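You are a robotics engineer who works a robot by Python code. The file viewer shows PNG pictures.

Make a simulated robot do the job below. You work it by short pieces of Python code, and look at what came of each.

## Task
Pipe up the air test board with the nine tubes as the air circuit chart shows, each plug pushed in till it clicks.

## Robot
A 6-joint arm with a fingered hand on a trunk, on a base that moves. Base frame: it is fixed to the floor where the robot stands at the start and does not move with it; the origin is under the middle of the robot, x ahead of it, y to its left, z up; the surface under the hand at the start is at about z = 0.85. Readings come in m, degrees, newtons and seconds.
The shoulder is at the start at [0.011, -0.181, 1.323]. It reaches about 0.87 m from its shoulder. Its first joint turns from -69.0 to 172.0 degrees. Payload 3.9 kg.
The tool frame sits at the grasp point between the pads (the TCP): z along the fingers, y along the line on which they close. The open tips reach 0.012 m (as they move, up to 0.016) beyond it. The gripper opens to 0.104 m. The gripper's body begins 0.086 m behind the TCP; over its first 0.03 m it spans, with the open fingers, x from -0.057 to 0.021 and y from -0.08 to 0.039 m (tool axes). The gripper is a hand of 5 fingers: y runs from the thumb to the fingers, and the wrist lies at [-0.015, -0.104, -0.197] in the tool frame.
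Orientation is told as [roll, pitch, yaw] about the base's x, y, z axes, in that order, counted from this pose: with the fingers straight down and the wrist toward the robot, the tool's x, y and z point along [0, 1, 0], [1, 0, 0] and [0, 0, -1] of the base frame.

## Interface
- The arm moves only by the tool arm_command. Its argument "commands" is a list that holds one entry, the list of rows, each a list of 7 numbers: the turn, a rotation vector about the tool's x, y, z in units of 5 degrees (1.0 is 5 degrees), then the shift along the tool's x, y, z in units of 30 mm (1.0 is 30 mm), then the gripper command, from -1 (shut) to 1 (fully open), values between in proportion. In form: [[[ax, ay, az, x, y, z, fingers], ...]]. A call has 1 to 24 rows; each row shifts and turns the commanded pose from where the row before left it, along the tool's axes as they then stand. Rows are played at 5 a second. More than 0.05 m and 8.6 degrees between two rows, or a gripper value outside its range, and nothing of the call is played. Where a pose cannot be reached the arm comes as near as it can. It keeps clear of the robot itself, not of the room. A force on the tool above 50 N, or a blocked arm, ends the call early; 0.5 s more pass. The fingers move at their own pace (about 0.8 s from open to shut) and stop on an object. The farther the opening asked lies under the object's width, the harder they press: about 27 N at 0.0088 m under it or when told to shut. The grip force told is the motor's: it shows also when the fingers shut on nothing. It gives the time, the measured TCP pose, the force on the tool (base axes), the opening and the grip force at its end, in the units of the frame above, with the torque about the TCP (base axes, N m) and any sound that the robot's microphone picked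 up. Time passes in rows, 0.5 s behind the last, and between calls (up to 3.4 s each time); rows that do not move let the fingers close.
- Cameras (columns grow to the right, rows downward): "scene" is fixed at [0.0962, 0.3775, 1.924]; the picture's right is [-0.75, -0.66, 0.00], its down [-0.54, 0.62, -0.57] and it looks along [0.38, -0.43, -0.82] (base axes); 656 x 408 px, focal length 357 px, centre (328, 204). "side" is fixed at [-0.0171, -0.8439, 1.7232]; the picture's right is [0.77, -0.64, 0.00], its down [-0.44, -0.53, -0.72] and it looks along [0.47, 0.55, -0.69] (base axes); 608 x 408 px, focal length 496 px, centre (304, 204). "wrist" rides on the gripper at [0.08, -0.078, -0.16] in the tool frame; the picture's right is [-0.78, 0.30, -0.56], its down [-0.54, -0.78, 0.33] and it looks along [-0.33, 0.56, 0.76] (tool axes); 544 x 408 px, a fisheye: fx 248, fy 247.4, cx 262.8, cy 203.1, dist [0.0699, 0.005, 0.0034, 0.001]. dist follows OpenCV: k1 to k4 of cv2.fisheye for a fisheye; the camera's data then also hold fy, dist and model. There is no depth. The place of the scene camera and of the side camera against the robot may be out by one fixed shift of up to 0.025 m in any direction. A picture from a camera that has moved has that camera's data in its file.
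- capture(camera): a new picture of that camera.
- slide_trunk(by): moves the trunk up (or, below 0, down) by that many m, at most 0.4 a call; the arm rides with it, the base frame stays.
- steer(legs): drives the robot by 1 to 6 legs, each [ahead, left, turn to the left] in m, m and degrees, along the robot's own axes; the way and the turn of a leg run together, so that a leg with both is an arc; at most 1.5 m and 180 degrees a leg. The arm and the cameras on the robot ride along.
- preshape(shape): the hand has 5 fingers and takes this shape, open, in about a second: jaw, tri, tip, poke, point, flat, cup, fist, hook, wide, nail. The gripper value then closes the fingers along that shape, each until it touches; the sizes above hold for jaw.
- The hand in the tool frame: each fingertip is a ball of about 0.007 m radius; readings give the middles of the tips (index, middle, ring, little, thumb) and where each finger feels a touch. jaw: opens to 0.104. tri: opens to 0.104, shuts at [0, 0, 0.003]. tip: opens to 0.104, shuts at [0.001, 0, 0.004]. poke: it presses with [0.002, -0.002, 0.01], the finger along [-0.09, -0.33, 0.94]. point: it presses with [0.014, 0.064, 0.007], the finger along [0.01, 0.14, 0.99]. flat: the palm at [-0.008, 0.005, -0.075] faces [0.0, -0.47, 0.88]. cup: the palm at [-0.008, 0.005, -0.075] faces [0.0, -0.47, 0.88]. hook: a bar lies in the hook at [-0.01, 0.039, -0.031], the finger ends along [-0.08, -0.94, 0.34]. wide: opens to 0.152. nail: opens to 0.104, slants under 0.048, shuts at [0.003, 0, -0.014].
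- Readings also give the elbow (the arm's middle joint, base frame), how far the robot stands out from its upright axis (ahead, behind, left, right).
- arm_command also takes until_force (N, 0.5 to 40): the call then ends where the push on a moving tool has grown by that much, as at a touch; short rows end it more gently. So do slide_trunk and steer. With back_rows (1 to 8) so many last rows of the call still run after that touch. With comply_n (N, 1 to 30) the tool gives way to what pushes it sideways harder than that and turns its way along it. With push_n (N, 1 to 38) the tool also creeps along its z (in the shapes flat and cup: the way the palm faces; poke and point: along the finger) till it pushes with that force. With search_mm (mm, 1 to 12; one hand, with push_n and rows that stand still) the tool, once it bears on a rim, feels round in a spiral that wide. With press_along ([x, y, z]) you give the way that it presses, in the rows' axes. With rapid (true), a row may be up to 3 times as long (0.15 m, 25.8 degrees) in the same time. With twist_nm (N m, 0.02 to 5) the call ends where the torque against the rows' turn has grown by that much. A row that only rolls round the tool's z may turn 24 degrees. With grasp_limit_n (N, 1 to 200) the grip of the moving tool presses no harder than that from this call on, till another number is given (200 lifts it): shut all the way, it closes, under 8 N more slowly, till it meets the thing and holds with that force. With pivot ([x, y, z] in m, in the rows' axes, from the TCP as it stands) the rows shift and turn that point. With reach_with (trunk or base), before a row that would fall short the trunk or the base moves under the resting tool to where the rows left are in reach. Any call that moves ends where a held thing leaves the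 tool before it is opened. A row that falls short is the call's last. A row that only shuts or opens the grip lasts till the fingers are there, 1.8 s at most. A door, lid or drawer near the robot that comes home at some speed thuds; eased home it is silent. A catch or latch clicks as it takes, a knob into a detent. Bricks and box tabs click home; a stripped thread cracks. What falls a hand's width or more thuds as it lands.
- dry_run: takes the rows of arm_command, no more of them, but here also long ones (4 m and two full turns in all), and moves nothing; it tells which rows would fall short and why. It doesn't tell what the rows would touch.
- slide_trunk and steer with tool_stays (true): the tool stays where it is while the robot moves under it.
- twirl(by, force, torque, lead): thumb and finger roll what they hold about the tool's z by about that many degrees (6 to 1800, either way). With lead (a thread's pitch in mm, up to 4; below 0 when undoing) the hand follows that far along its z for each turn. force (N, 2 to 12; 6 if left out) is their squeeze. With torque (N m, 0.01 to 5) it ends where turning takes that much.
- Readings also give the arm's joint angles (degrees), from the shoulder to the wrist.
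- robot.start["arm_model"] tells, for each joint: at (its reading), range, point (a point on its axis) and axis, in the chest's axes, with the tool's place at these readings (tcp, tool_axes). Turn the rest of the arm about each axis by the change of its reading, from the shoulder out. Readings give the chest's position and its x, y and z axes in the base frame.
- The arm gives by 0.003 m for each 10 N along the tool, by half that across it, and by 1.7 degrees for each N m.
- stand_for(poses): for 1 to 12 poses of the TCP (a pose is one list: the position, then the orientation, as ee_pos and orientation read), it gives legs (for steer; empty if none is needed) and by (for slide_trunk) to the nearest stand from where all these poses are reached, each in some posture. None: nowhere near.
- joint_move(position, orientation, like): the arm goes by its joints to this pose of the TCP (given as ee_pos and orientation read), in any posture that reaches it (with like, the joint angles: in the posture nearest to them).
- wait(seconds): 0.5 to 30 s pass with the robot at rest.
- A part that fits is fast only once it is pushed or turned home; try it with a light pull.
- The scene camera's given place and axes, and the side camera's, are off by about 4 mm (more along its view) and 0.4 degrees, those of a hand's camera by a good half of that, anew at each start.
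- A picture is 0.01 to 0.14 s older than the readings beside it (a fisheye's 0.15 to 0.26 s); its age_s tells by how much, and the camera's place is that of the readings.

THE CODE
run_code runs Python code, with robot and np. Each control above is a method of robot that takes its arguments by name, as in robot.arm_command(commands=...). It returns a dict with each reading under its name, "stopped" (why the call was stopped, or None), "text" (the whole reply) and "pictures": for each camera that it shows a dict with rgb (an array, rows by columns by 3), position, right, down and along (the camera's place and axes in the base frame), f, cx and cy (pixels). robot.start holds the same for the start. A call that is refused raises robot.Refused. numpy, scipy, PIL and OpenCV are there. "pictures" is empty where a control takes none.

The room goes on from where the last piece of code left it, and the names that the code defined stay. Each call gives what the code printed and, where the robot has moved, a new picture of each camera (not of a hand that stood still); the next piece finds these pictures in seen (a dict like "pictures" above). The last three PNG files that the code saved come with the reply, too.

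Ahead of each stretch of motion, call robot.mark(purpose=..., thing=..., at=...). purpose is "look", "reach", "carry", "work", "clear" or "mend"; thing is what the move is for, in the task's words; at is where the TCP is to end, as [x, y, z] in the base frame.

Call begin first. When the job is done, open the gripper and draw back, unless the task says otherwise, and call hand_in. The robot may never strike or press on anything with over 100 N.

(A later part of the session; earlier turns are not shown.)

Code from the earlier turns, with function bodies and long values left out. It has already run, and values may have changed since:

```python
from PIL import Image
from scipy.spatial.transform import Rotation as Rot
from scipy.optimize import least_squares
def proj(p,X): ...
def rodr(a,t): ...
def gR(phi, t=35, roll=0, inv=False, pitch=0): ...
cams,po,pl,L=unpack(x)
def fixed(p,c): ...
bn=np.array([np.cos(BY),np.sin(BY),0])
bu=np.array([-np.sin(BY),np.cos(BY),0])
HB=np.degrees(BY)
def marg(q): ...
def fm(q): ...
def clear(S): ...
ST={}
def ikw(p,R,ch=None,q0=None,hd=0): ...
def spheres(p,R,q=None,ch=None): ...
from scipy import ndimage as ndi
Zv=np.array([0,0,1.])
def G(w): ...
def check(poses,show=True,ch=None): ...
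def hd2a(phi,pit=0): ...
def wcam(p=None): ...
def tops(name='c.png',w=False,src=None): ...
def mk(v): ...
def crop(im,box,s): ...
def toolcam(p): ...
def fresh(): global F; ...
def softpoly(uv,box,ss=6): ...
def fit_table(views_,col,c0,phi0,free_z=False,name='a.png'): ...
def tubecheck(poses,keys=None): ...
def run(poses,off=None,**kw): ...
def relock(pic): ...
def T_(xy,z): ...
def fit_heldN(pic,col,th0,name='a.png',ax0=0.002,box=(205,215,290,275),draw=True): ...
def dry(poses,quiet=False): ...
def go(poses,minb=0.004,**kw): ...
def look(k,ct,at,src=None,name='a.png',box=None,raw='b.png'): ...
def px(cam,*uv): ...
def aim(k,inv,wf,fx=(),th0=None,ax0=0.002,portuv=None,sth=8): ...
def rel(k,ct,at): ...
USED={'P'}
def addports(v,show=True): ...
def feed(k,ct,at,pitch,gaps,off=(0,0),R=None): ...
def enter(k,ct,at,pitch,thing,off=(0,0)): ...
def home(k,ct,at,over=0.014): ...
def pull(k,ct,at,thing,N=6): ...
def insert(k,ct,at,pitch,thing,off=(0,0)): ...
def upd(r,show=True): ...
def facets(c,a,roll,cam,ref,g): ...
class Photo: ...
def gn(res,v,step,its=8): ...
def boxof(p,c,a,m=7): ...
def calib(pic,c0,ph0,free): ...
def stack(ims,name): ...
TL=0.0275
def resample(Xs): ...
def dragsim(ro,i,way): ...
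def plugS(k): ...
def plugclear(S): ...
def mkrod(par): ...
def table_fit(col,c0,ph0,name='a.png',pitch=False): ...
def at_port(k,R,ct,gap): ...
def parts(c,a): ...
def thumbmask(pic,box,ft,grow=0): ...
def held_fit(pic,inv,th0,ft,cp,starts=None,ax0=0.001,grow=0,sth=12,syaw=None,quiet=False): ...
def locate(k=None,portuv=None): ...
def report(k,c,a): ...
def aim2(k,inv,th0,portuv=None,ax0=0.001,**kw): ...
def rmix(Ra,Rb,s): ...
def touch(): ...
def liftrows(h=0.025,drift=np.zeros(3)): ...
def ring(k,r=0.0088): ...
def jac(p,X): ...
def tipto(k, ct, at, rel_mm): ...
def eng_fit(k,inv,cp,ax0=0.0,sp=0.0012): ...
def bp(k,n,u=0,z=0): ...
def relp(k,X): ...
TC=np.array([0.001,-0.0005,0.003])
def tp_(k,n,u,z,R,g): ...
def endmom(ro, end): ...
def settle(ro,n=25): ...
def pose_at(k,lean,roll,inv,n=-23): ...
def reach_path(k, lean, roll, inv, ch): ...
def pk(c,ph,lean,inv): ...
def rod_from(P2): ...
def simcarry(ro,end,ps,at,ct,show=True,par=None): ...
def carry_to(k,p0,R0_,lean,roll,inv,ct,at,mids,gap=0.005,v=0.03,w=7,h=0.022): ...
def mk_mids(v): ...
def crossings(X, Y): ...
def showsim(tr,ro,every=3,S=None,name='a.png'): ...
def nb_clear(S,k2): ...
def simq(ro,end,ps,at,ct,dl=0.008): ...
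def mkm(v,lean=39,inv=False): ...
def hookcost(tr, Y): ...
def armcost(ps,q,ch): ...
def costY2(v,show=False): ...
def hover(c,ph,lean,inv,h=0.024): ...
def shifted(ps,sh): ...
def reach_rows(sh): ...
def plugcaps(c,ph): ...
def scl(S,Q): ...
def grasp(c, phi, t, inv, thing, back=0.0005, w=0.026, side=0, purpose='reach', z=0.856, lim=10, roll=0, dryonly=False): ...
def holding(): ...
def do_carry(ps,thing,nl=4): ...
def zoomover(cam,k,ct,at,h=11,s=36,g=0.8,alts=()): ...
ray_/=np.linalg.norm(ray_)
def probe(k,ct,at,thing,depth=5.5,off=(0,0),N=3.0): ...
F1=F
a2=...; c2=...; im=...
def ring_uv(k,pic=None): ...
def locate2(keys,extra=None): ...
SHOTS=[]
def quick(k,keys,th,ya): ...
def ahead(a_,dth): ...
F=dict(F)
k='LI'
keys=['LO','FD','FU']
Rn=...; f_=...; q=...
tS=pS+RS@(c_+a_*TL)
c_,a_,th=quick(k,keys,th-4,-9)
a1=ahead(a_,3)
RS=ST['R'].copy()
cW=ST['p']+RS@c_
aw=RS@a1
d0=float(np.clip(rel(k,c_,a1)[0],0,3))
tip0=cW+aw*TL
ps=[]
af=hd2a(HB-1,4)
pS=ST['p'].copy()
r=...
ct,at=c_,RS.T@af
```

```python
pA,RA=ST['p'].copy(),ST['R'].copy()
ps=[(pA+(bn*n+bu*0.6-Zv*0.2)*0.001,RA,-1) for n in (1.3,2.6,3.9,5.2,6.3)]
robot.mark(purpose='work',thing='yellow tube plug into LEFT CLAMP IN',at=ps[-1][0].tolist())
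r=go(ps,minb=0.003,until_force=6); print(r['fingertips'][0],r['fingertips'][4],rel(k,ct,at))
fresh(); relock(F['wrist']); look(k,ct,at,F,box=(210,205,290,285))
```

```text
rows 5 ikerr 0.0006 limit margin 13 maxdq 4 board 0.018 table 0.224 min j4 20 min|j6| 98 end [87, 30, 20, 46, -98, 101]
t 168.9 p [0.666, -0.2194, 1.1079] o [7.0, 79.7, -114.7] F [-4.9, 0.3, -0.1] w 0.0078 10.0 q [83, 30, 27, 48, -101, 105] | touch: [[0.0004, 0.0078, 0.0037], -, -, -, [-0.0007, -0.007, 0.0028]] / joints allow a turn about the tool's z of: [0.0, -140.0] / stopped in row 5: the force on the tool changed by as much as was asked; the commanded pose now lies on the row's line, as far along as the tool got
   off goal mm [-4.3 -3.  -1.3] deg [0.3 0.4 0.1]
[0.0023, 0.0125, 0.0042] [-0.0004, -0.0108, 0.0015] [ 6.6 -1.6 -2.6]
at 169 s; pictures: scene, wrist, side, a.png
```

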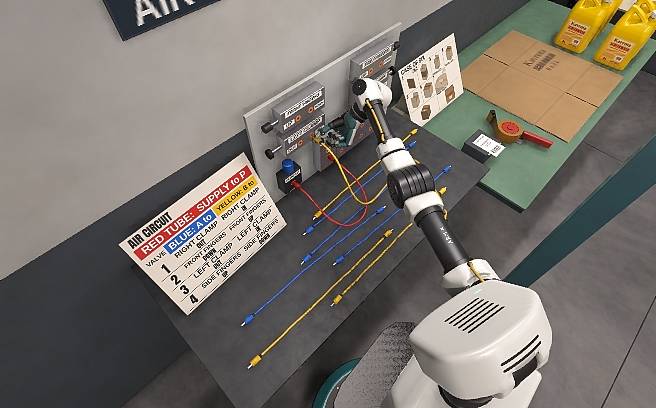

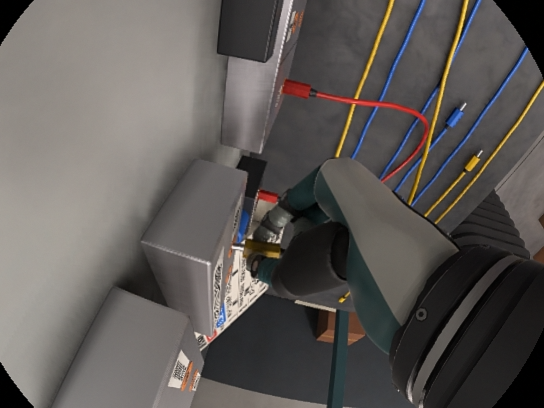

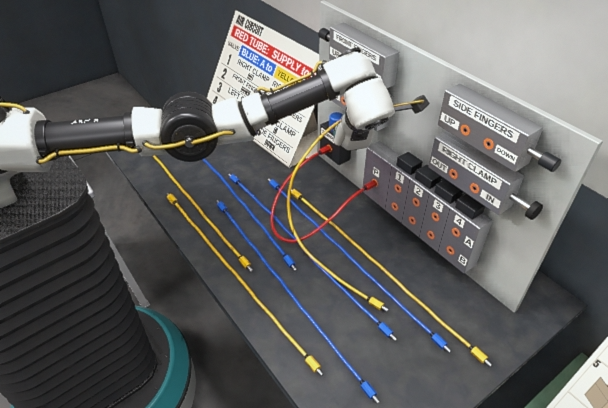

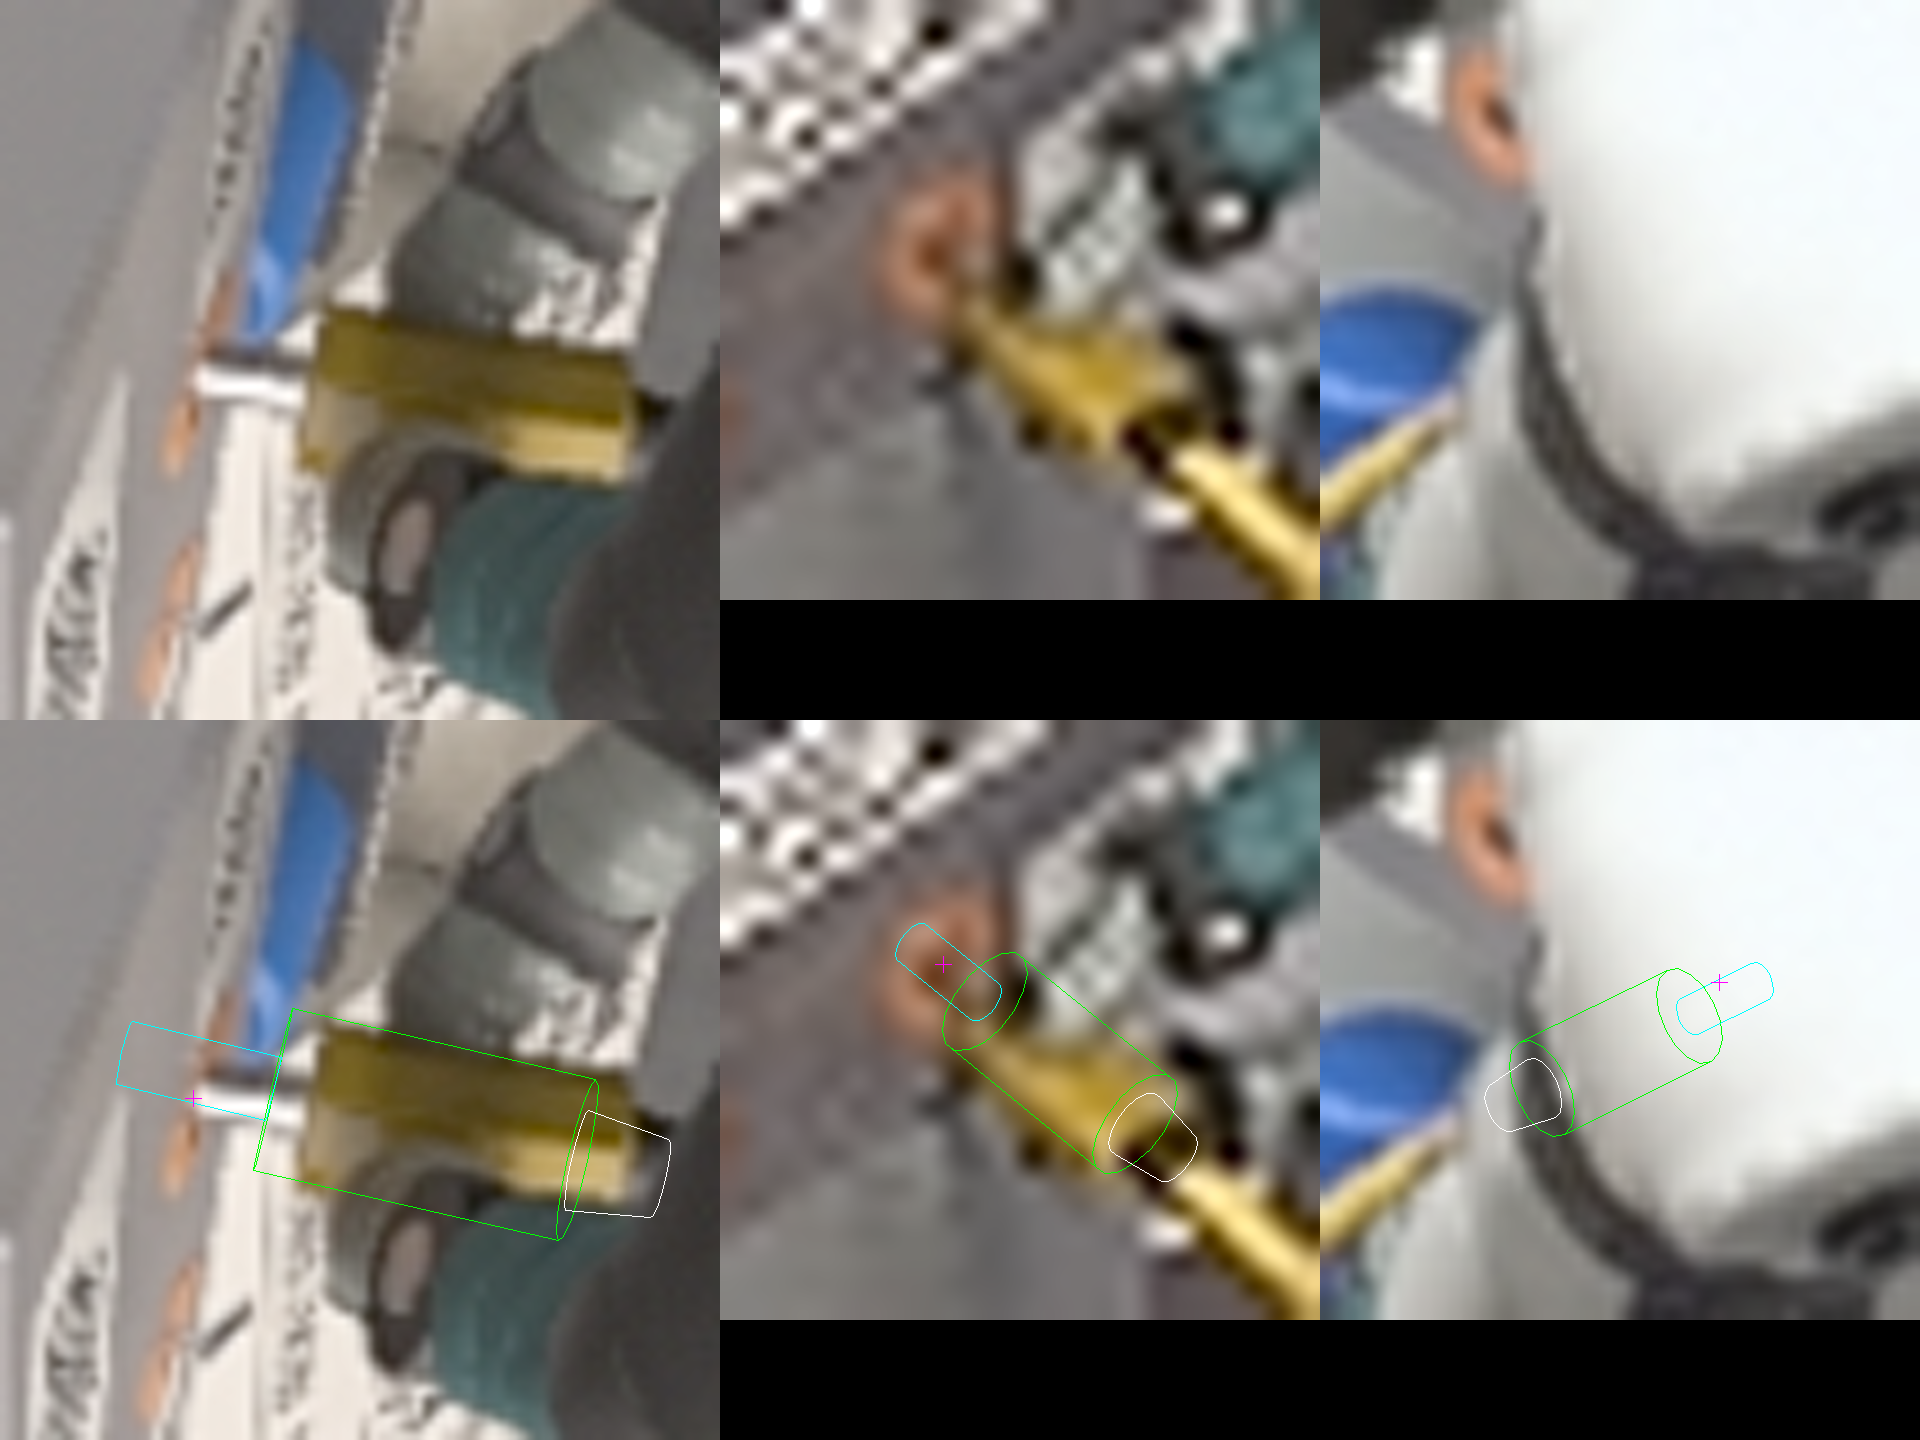

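```python
pA,RA=ST['p'].copy(),ST['R'].copy(); cA=pA+RA@TC; ps=[]
for n,s_ in ((-1.0,0.3),(-1.2,0.7),(-0.8,1),(0.2,1),(1.3,1),(2.4,1)):
    R_=rodr(Zv,np.radians(-3.5*s_))@RA; ps.append((cA+(bn*n+(bu*1.8+Zv*3.2)*s_)*0.001-R_@TC,R_,-1))
r=go(ps,minb=0.003); print(r['fingertips'][0],r['fingertips'][4],relp(k,ST['p']+ST['R']@TC))
fresh(); relock(F['wrist']); ct=ST['R'].T@(bp(k,-23)-ST['p']); at=ST['R'].T@bn; look(k,ct,at,F,box=(210,205,290,285))
```

```text
rows 6 ikerr 0.0000 limit margin 12 maxdq 6 board 0.020 table 0.224 min j4 34 min|j6| 102 end [76, 31, 40, 52, -102, 113]
t 170.3 p [0.6665, -0.2161, 1.1131] o [8.2, 79.7, -117.2] F [-5.1, -0.8, -2.5] w 0.0076 10.0 q [74, 31, 45, 54, -103, 116] | touch: [[0.0019, 0.0088, 0.0036], -, -, -, [0.0004, -0.0066, 0.0034]] / joints allow a turn about the tool's z of: [0.0, -110.0]
   off goal mm [-2.4  1.1  1.2] deg [-0.1 -0.2 -0.2]
[0.0019, 0.0123, 0.0046] [0.0004, -0.0109, 0.003] [-21.5  -0.4   2.9]
at 170 s; pictures: scene, wrist, side, a.png
```

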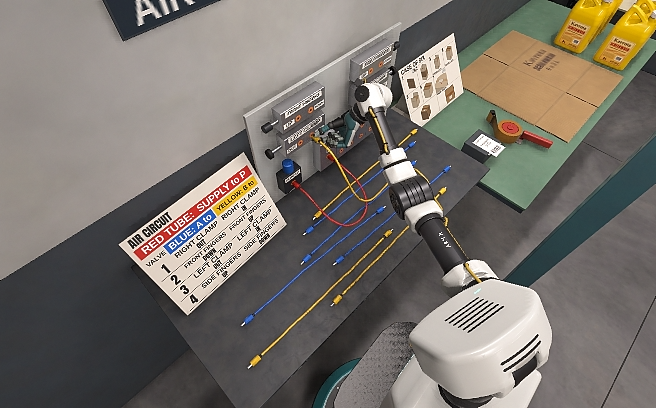

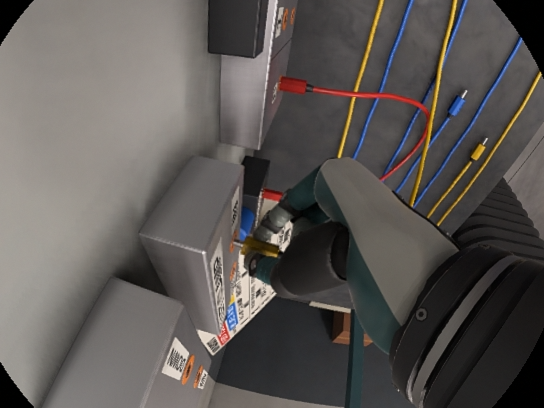

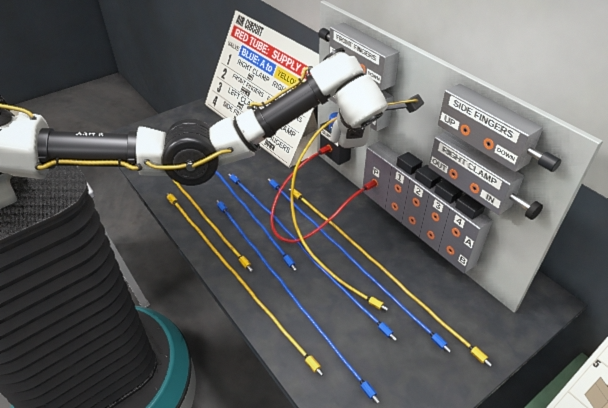

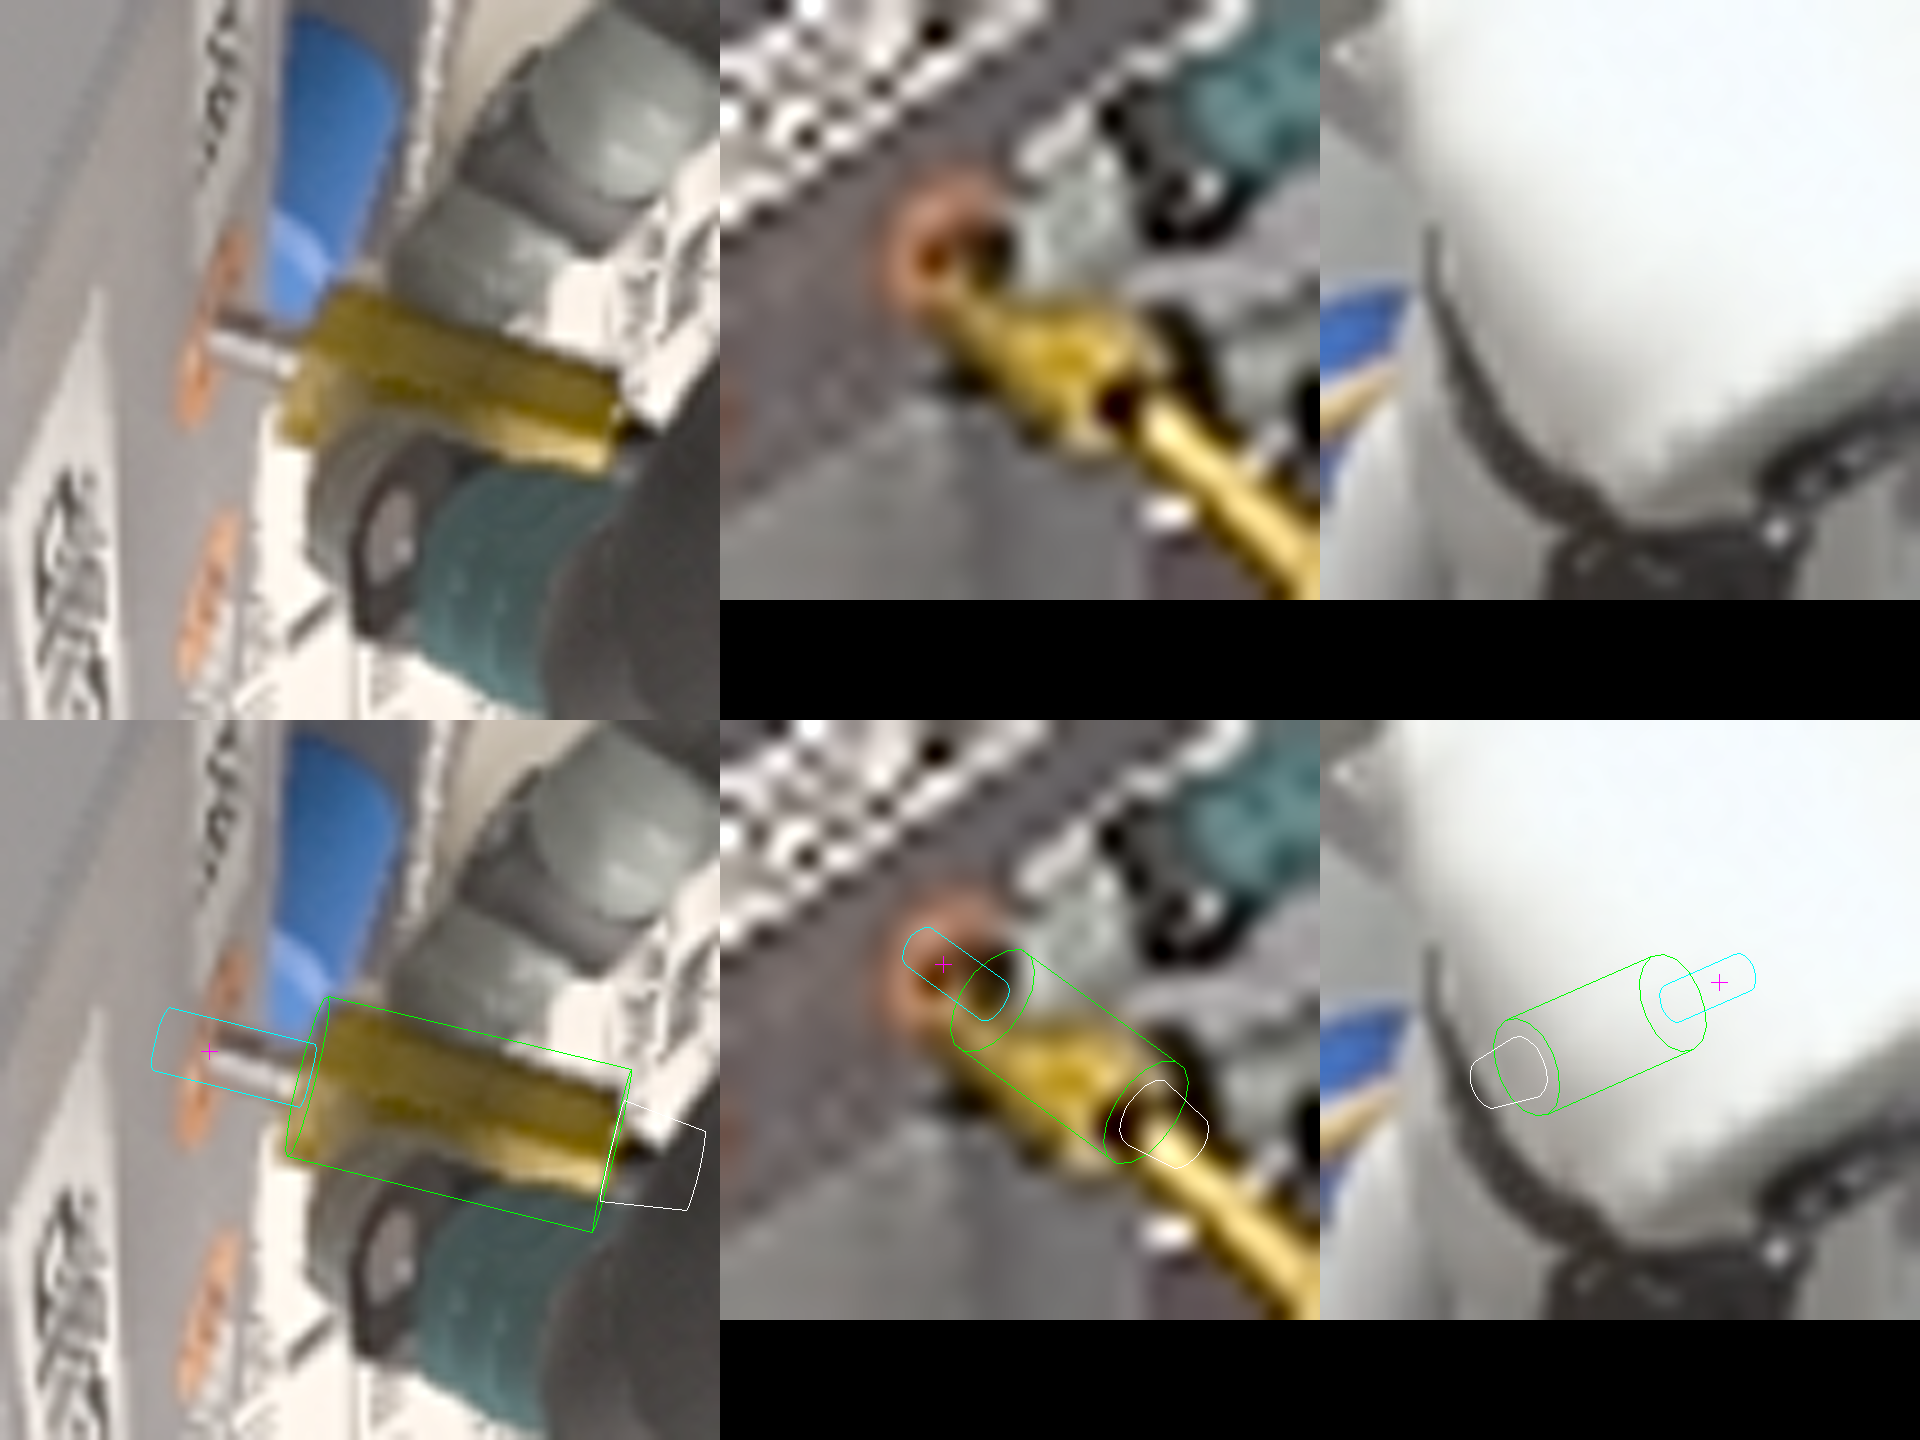

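```python
TCs=np.array([0.0015,0.0012,0.0025])   # where the neck's middle should lie in the hand (camera's reckoning)
def slide_back(k,Rn,thing,u=0,z=-5,w=0.028):
    off=-np.array(ST['r']['wrist_force'])*0.0004; pA=ST['p']+off; RA=ST['R'].copy(); cA=pA+RA@TCs; cB=bp(k,-46,u,z); d=cB-cA; dn=bn*(d@bn); dl=d-dn
    ps=[]
    for s_,sl,g in ((0,0.05,w-0.006),(0.05,0.25,w),(0.35,0.55,w),(0.78,0.9,w),(1,1,w)):
        R_=rmix(RA,Rn,s_); ps.append((cA+dn*s_+dl*sl-R_@TCs,R_,G(g)))
    robot.mark(purpose='work',thing=thing,at=ps[-1][0].tolist())
    return go(ps,minb=0.002,off=off)
r=slide_back(k,gR(HB,38,80),'yellow tube plug into LEFT CLAMP IN, fingers behind its shoulder',u=1.5,z=-6)
fresh(); locate2(['LO','FD','FU']); ct=ST['R'].T@(bp(k,-23)-ST['p']); at=ST['R'].T@bn; look(k,ct,at,F,box=(190,190,270,270))
```

```text
rows 5 ikerr 0.0000 limit margin 12 maxdq 12 board 0.021 table 0.191 min j4 43 min|j6| 97 end [54, 38, 74, 65, -97, 131]
t 172.8 p [0.6407, -0.2105, 1.1025] o [40.8, 80.2, -91.1] F [0.9, 0.0, 0.4] w 0.0285 0.1 q [53, 38, 76, 66, -96, 132] | joints allow a turn about the tool's z of: [30.0, -100.0]
   off goal mm [-1.2  0.9 -3. ] deg [ 0.2 -0.5 -0.2]
hand [ 0.6417 -0.2094  1.1035] shift [-0.3  1.5  0.3] ['LO', 'FD', 'FU']
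at 173 s; pictures: scene, wrist, side, a.png
```

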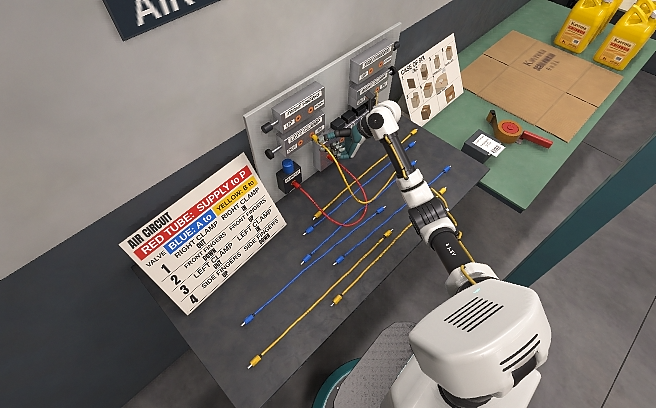

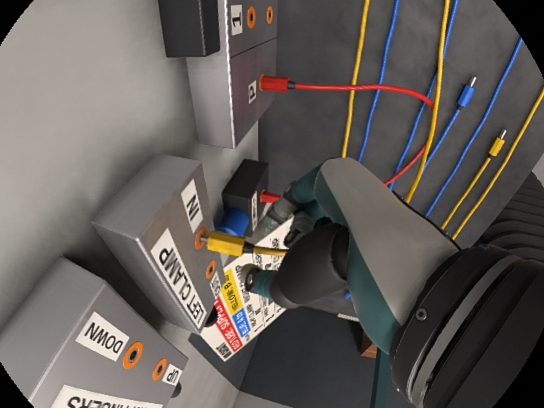

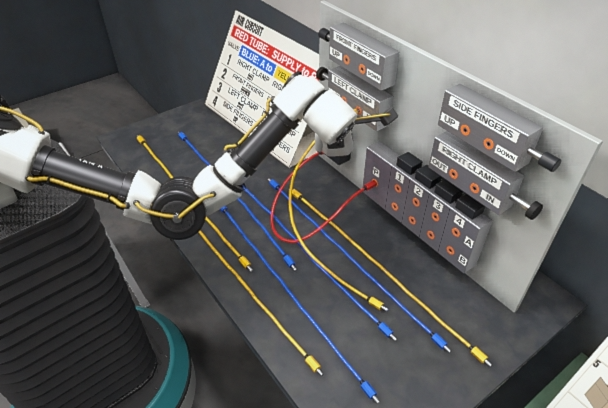

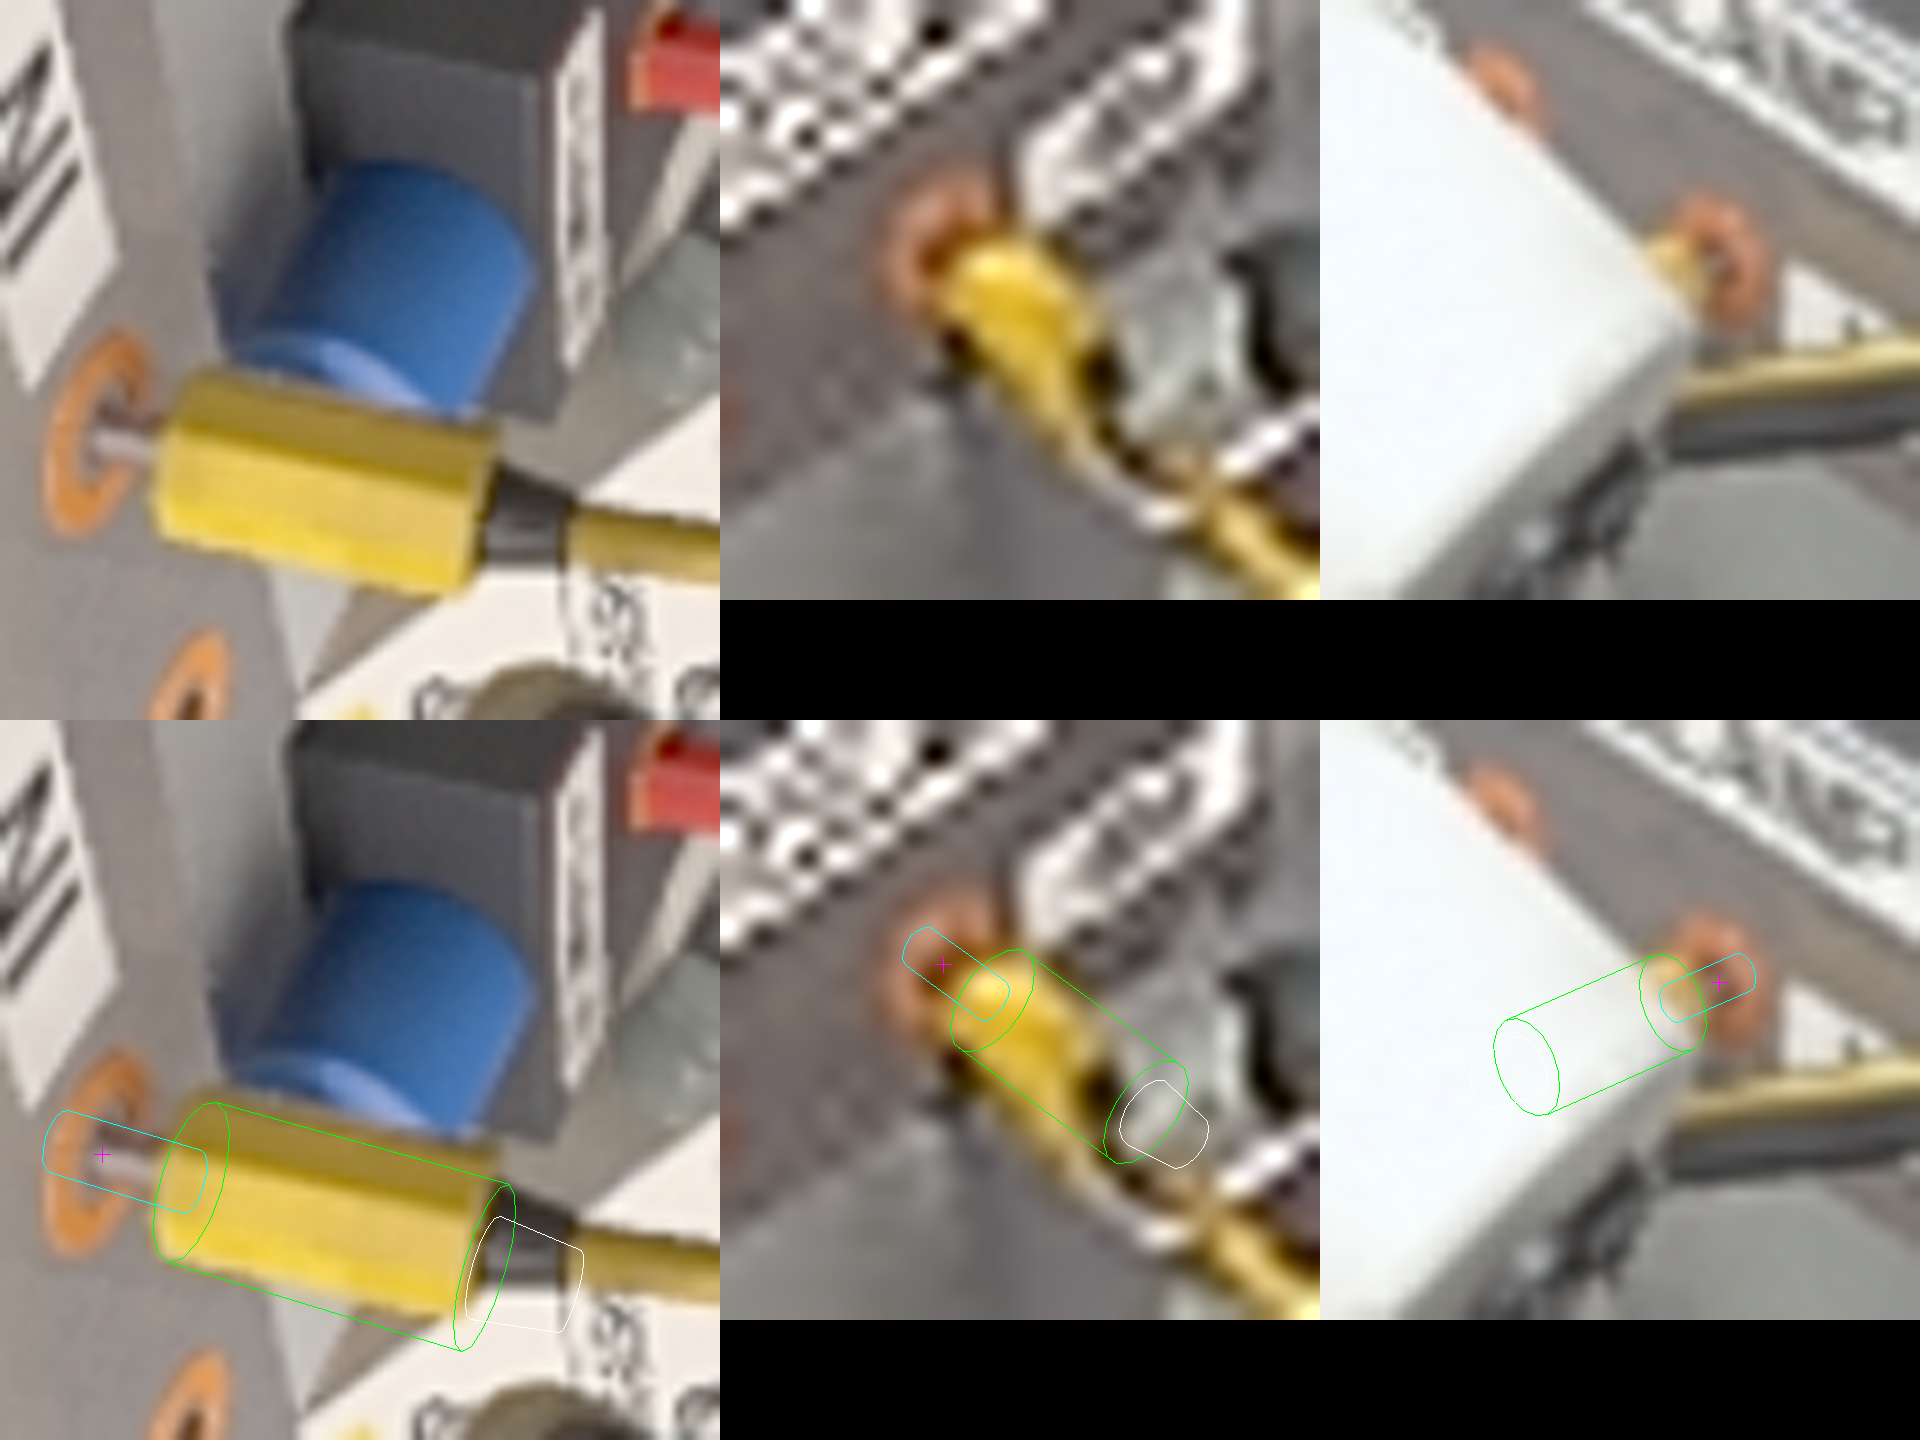

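```python
def shoulder_push(k,n0,u0,z0,thing,deep=1.0,lim=12,end=-29.0):
    # n0,u0,z0: middle of the plug's rear face, mm from the port
    RA=ST['R'].copy(); dd=RA[:,2]-bn*(RA[:,2]@bn); dd=dd/np.linalg.norm(dd)*deep*0.001
    nk=n0-8.3; u1,z1=u0*nk/n0,z0*nk/n0; T=lambda n,s,g:(bp(k,n,u1*s,z1*s)+dd-RA@TCs,RA,g)
    ps=[((T(nk-0.8,1,0)[0]*0.6+ST['p']*0.4),RA,G(0.018)),T(nk,1,-1),T(nk,1,-1),T(nk+0.3,0.95,-1),T(nk+1.3,0.5,-1),T(nk+3,0.1,-1)]
    ps+=[T(n,0,-1) for n in np.linspace(nk+3,end,int(np.ceil((end-nk-3)/2.3))+1)[1:]]
    robot.mark(purpose='work',thing=thing,at=(bp(k,-34)-RA@TCs).tolist())
    r=go(ps,minb=0.002,grasp_limit_n=lim,until_force=27)
    if r: print(r['fingertips'][0],r['fingertips'][4],relp(k,ST['p']+RA@TCs))
    return r
def seated(k,box=(200,200,280,280)):
    fresh(); relock(F['wrist']); look(k,ST['R'].T@(bp(k,-13.9)-ST['p']),ST['R'].T@bn,F,box=box)
r=shoulder_push(k,-35.2,0.9,-4.9,'yellow tube plug into LEFT CLAMP IN, pushed by its shoulder')
seated(k)
```

```text
rows 11 ikerr 0.0000 limit margin 18 maxdq 1 board 0.030 table 0.189 min j4 68 min|j6| 96 end [59, 36, 68, 62, -97, 128]
t 175.6 p [0.6542, -0.2152, 1.1108] o [37.1, 80.1, -94.2] F [-11.5, 0.9, -3.7] w 0.0012 12.0 q [59, 35, 68, 62, -98, 128] | touch: [[0.0039, 0.0051, 0.0062], -, -, -, [0.0002, -0.0038, 0.0037]] / joints allow a turn about the tool's z of: [20.0, -100.0] / heard: snap
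   off goal mm [-4.6 -2.2 -0.5] deg [-0.1  0.7  0.5]
[0.0009, 0.0079, 0.0056] [-0.0016, -0.0093, 0.0028] [-33.5  -1.5  -0.7]
at 176 s; pictures: scene, wrist, side, a.png
```

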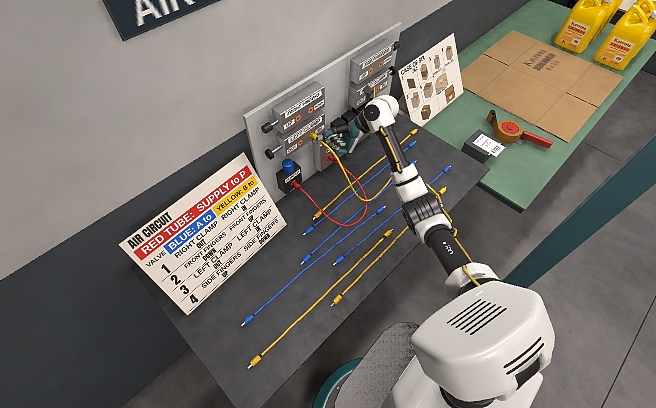

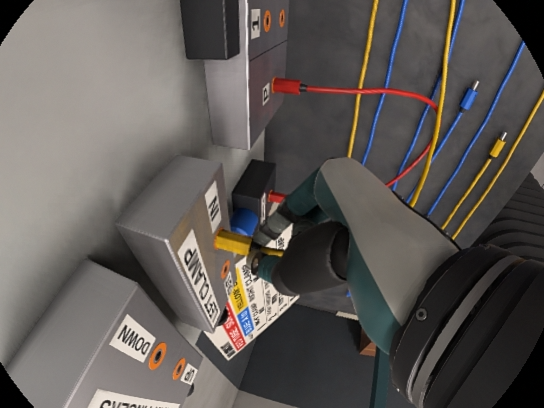

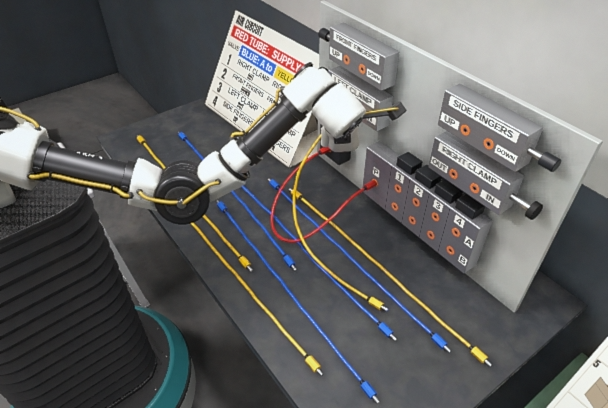

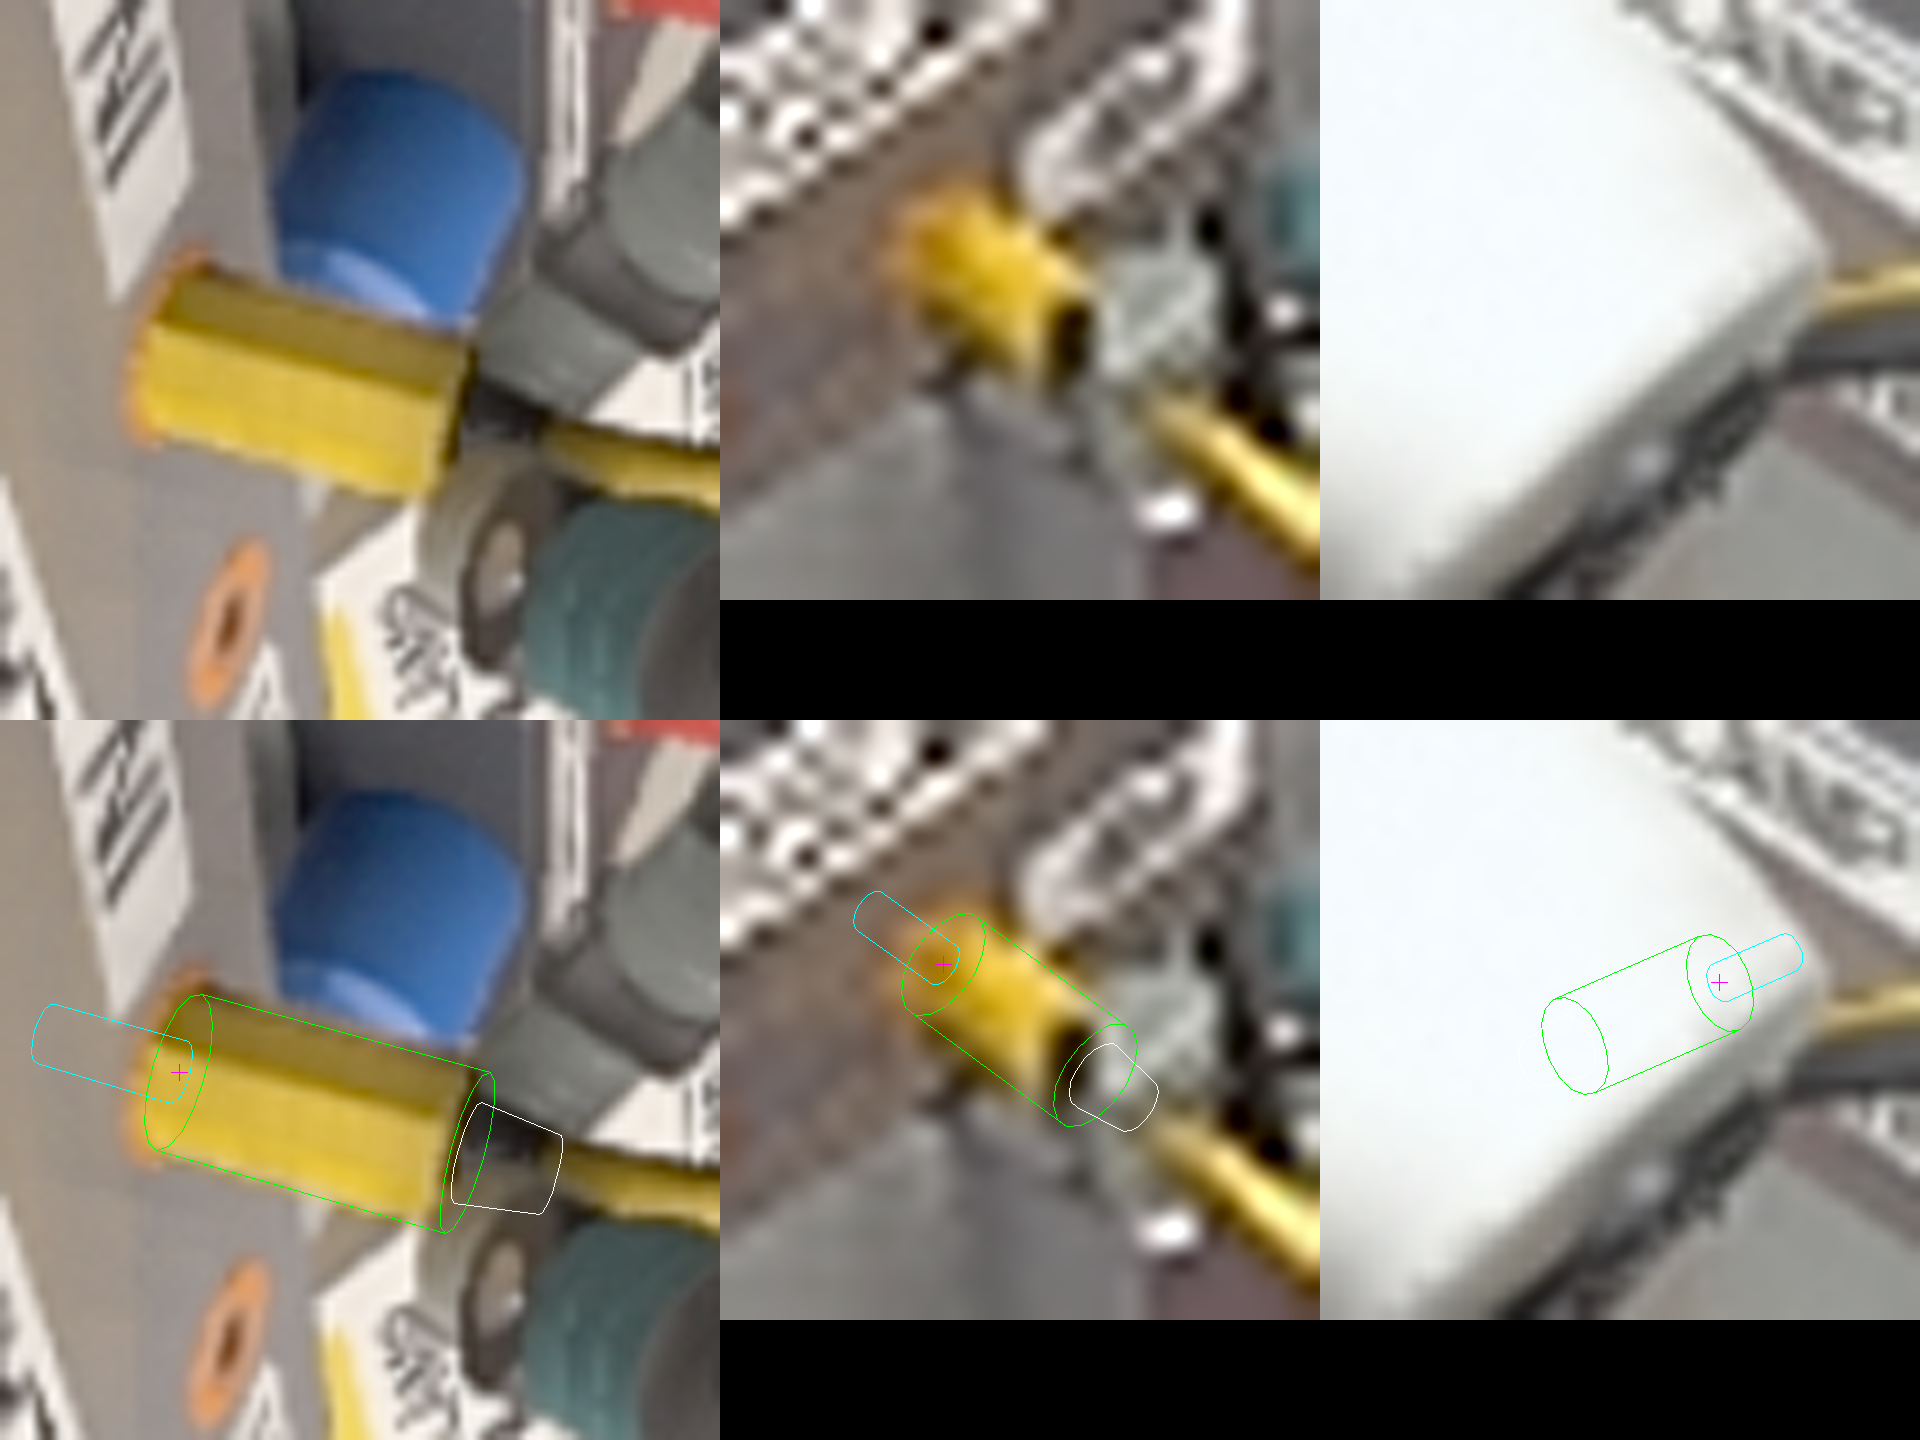

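```python
def light_pull(k,thing,N=5):
    Fw=np.array(ST['r']['wrist_force']); d=max(0,-Fw@bn)*0.55+N*0.6; lat=(Fw-bn*(Fw@bn))*0.0003; pA,RA=ST['p'].copy(),ST['R'].copy()
    robot.mark(purpose='work',thing='light pull on '+thing,at=(pA-bn*0.003).tolist())
    r=run([(pA-bn*0.001*d*s_+lat*s_,RA,-1) for s_ in (0.4,0.75,1)]); print('pull N %.1f'%(np.array(r['wrist_force'])@bn),relp(k,ST['p']+RA@TCs)); return r
r=light_pull(k,'the yellow plug in LEFT CLAMP IN'); USED.add('LI'); seated(k); tops('b.png',src=F)
cR_,hR_=fit_table([fixed(F['side'],'side')],'y',(0.503,-0.475),-70,name='c.png')
```

```text
t 176.7 p [0.6523, -0.2142, 1.1106] o [39.3, 80.3, -92.4] F [4.0, -2.1, -2.2] w 0.0 12.1 q [57, 37, 72, 64, -97, 130] | touch: [[0.0023, 0.003, 0.004], -, -, -, [0.0004, -0.0045, 0.0025]] / joints allow a turn about the tool's z of: [30.0, -100.0]
   off goal mm [ 7.1 -0.6  1. ] deg [ 0.1 -0.3 -0.3]
pull N 4.1 [-35.5  -0.6  -0.9]
plug [ 0.4986 -0.4852  0.8588] heading -77.6 [ -4.4 -10.2  -7.6]
at 177 s; pictures: scene, wrist, side, a.png, b.png, c.png
```

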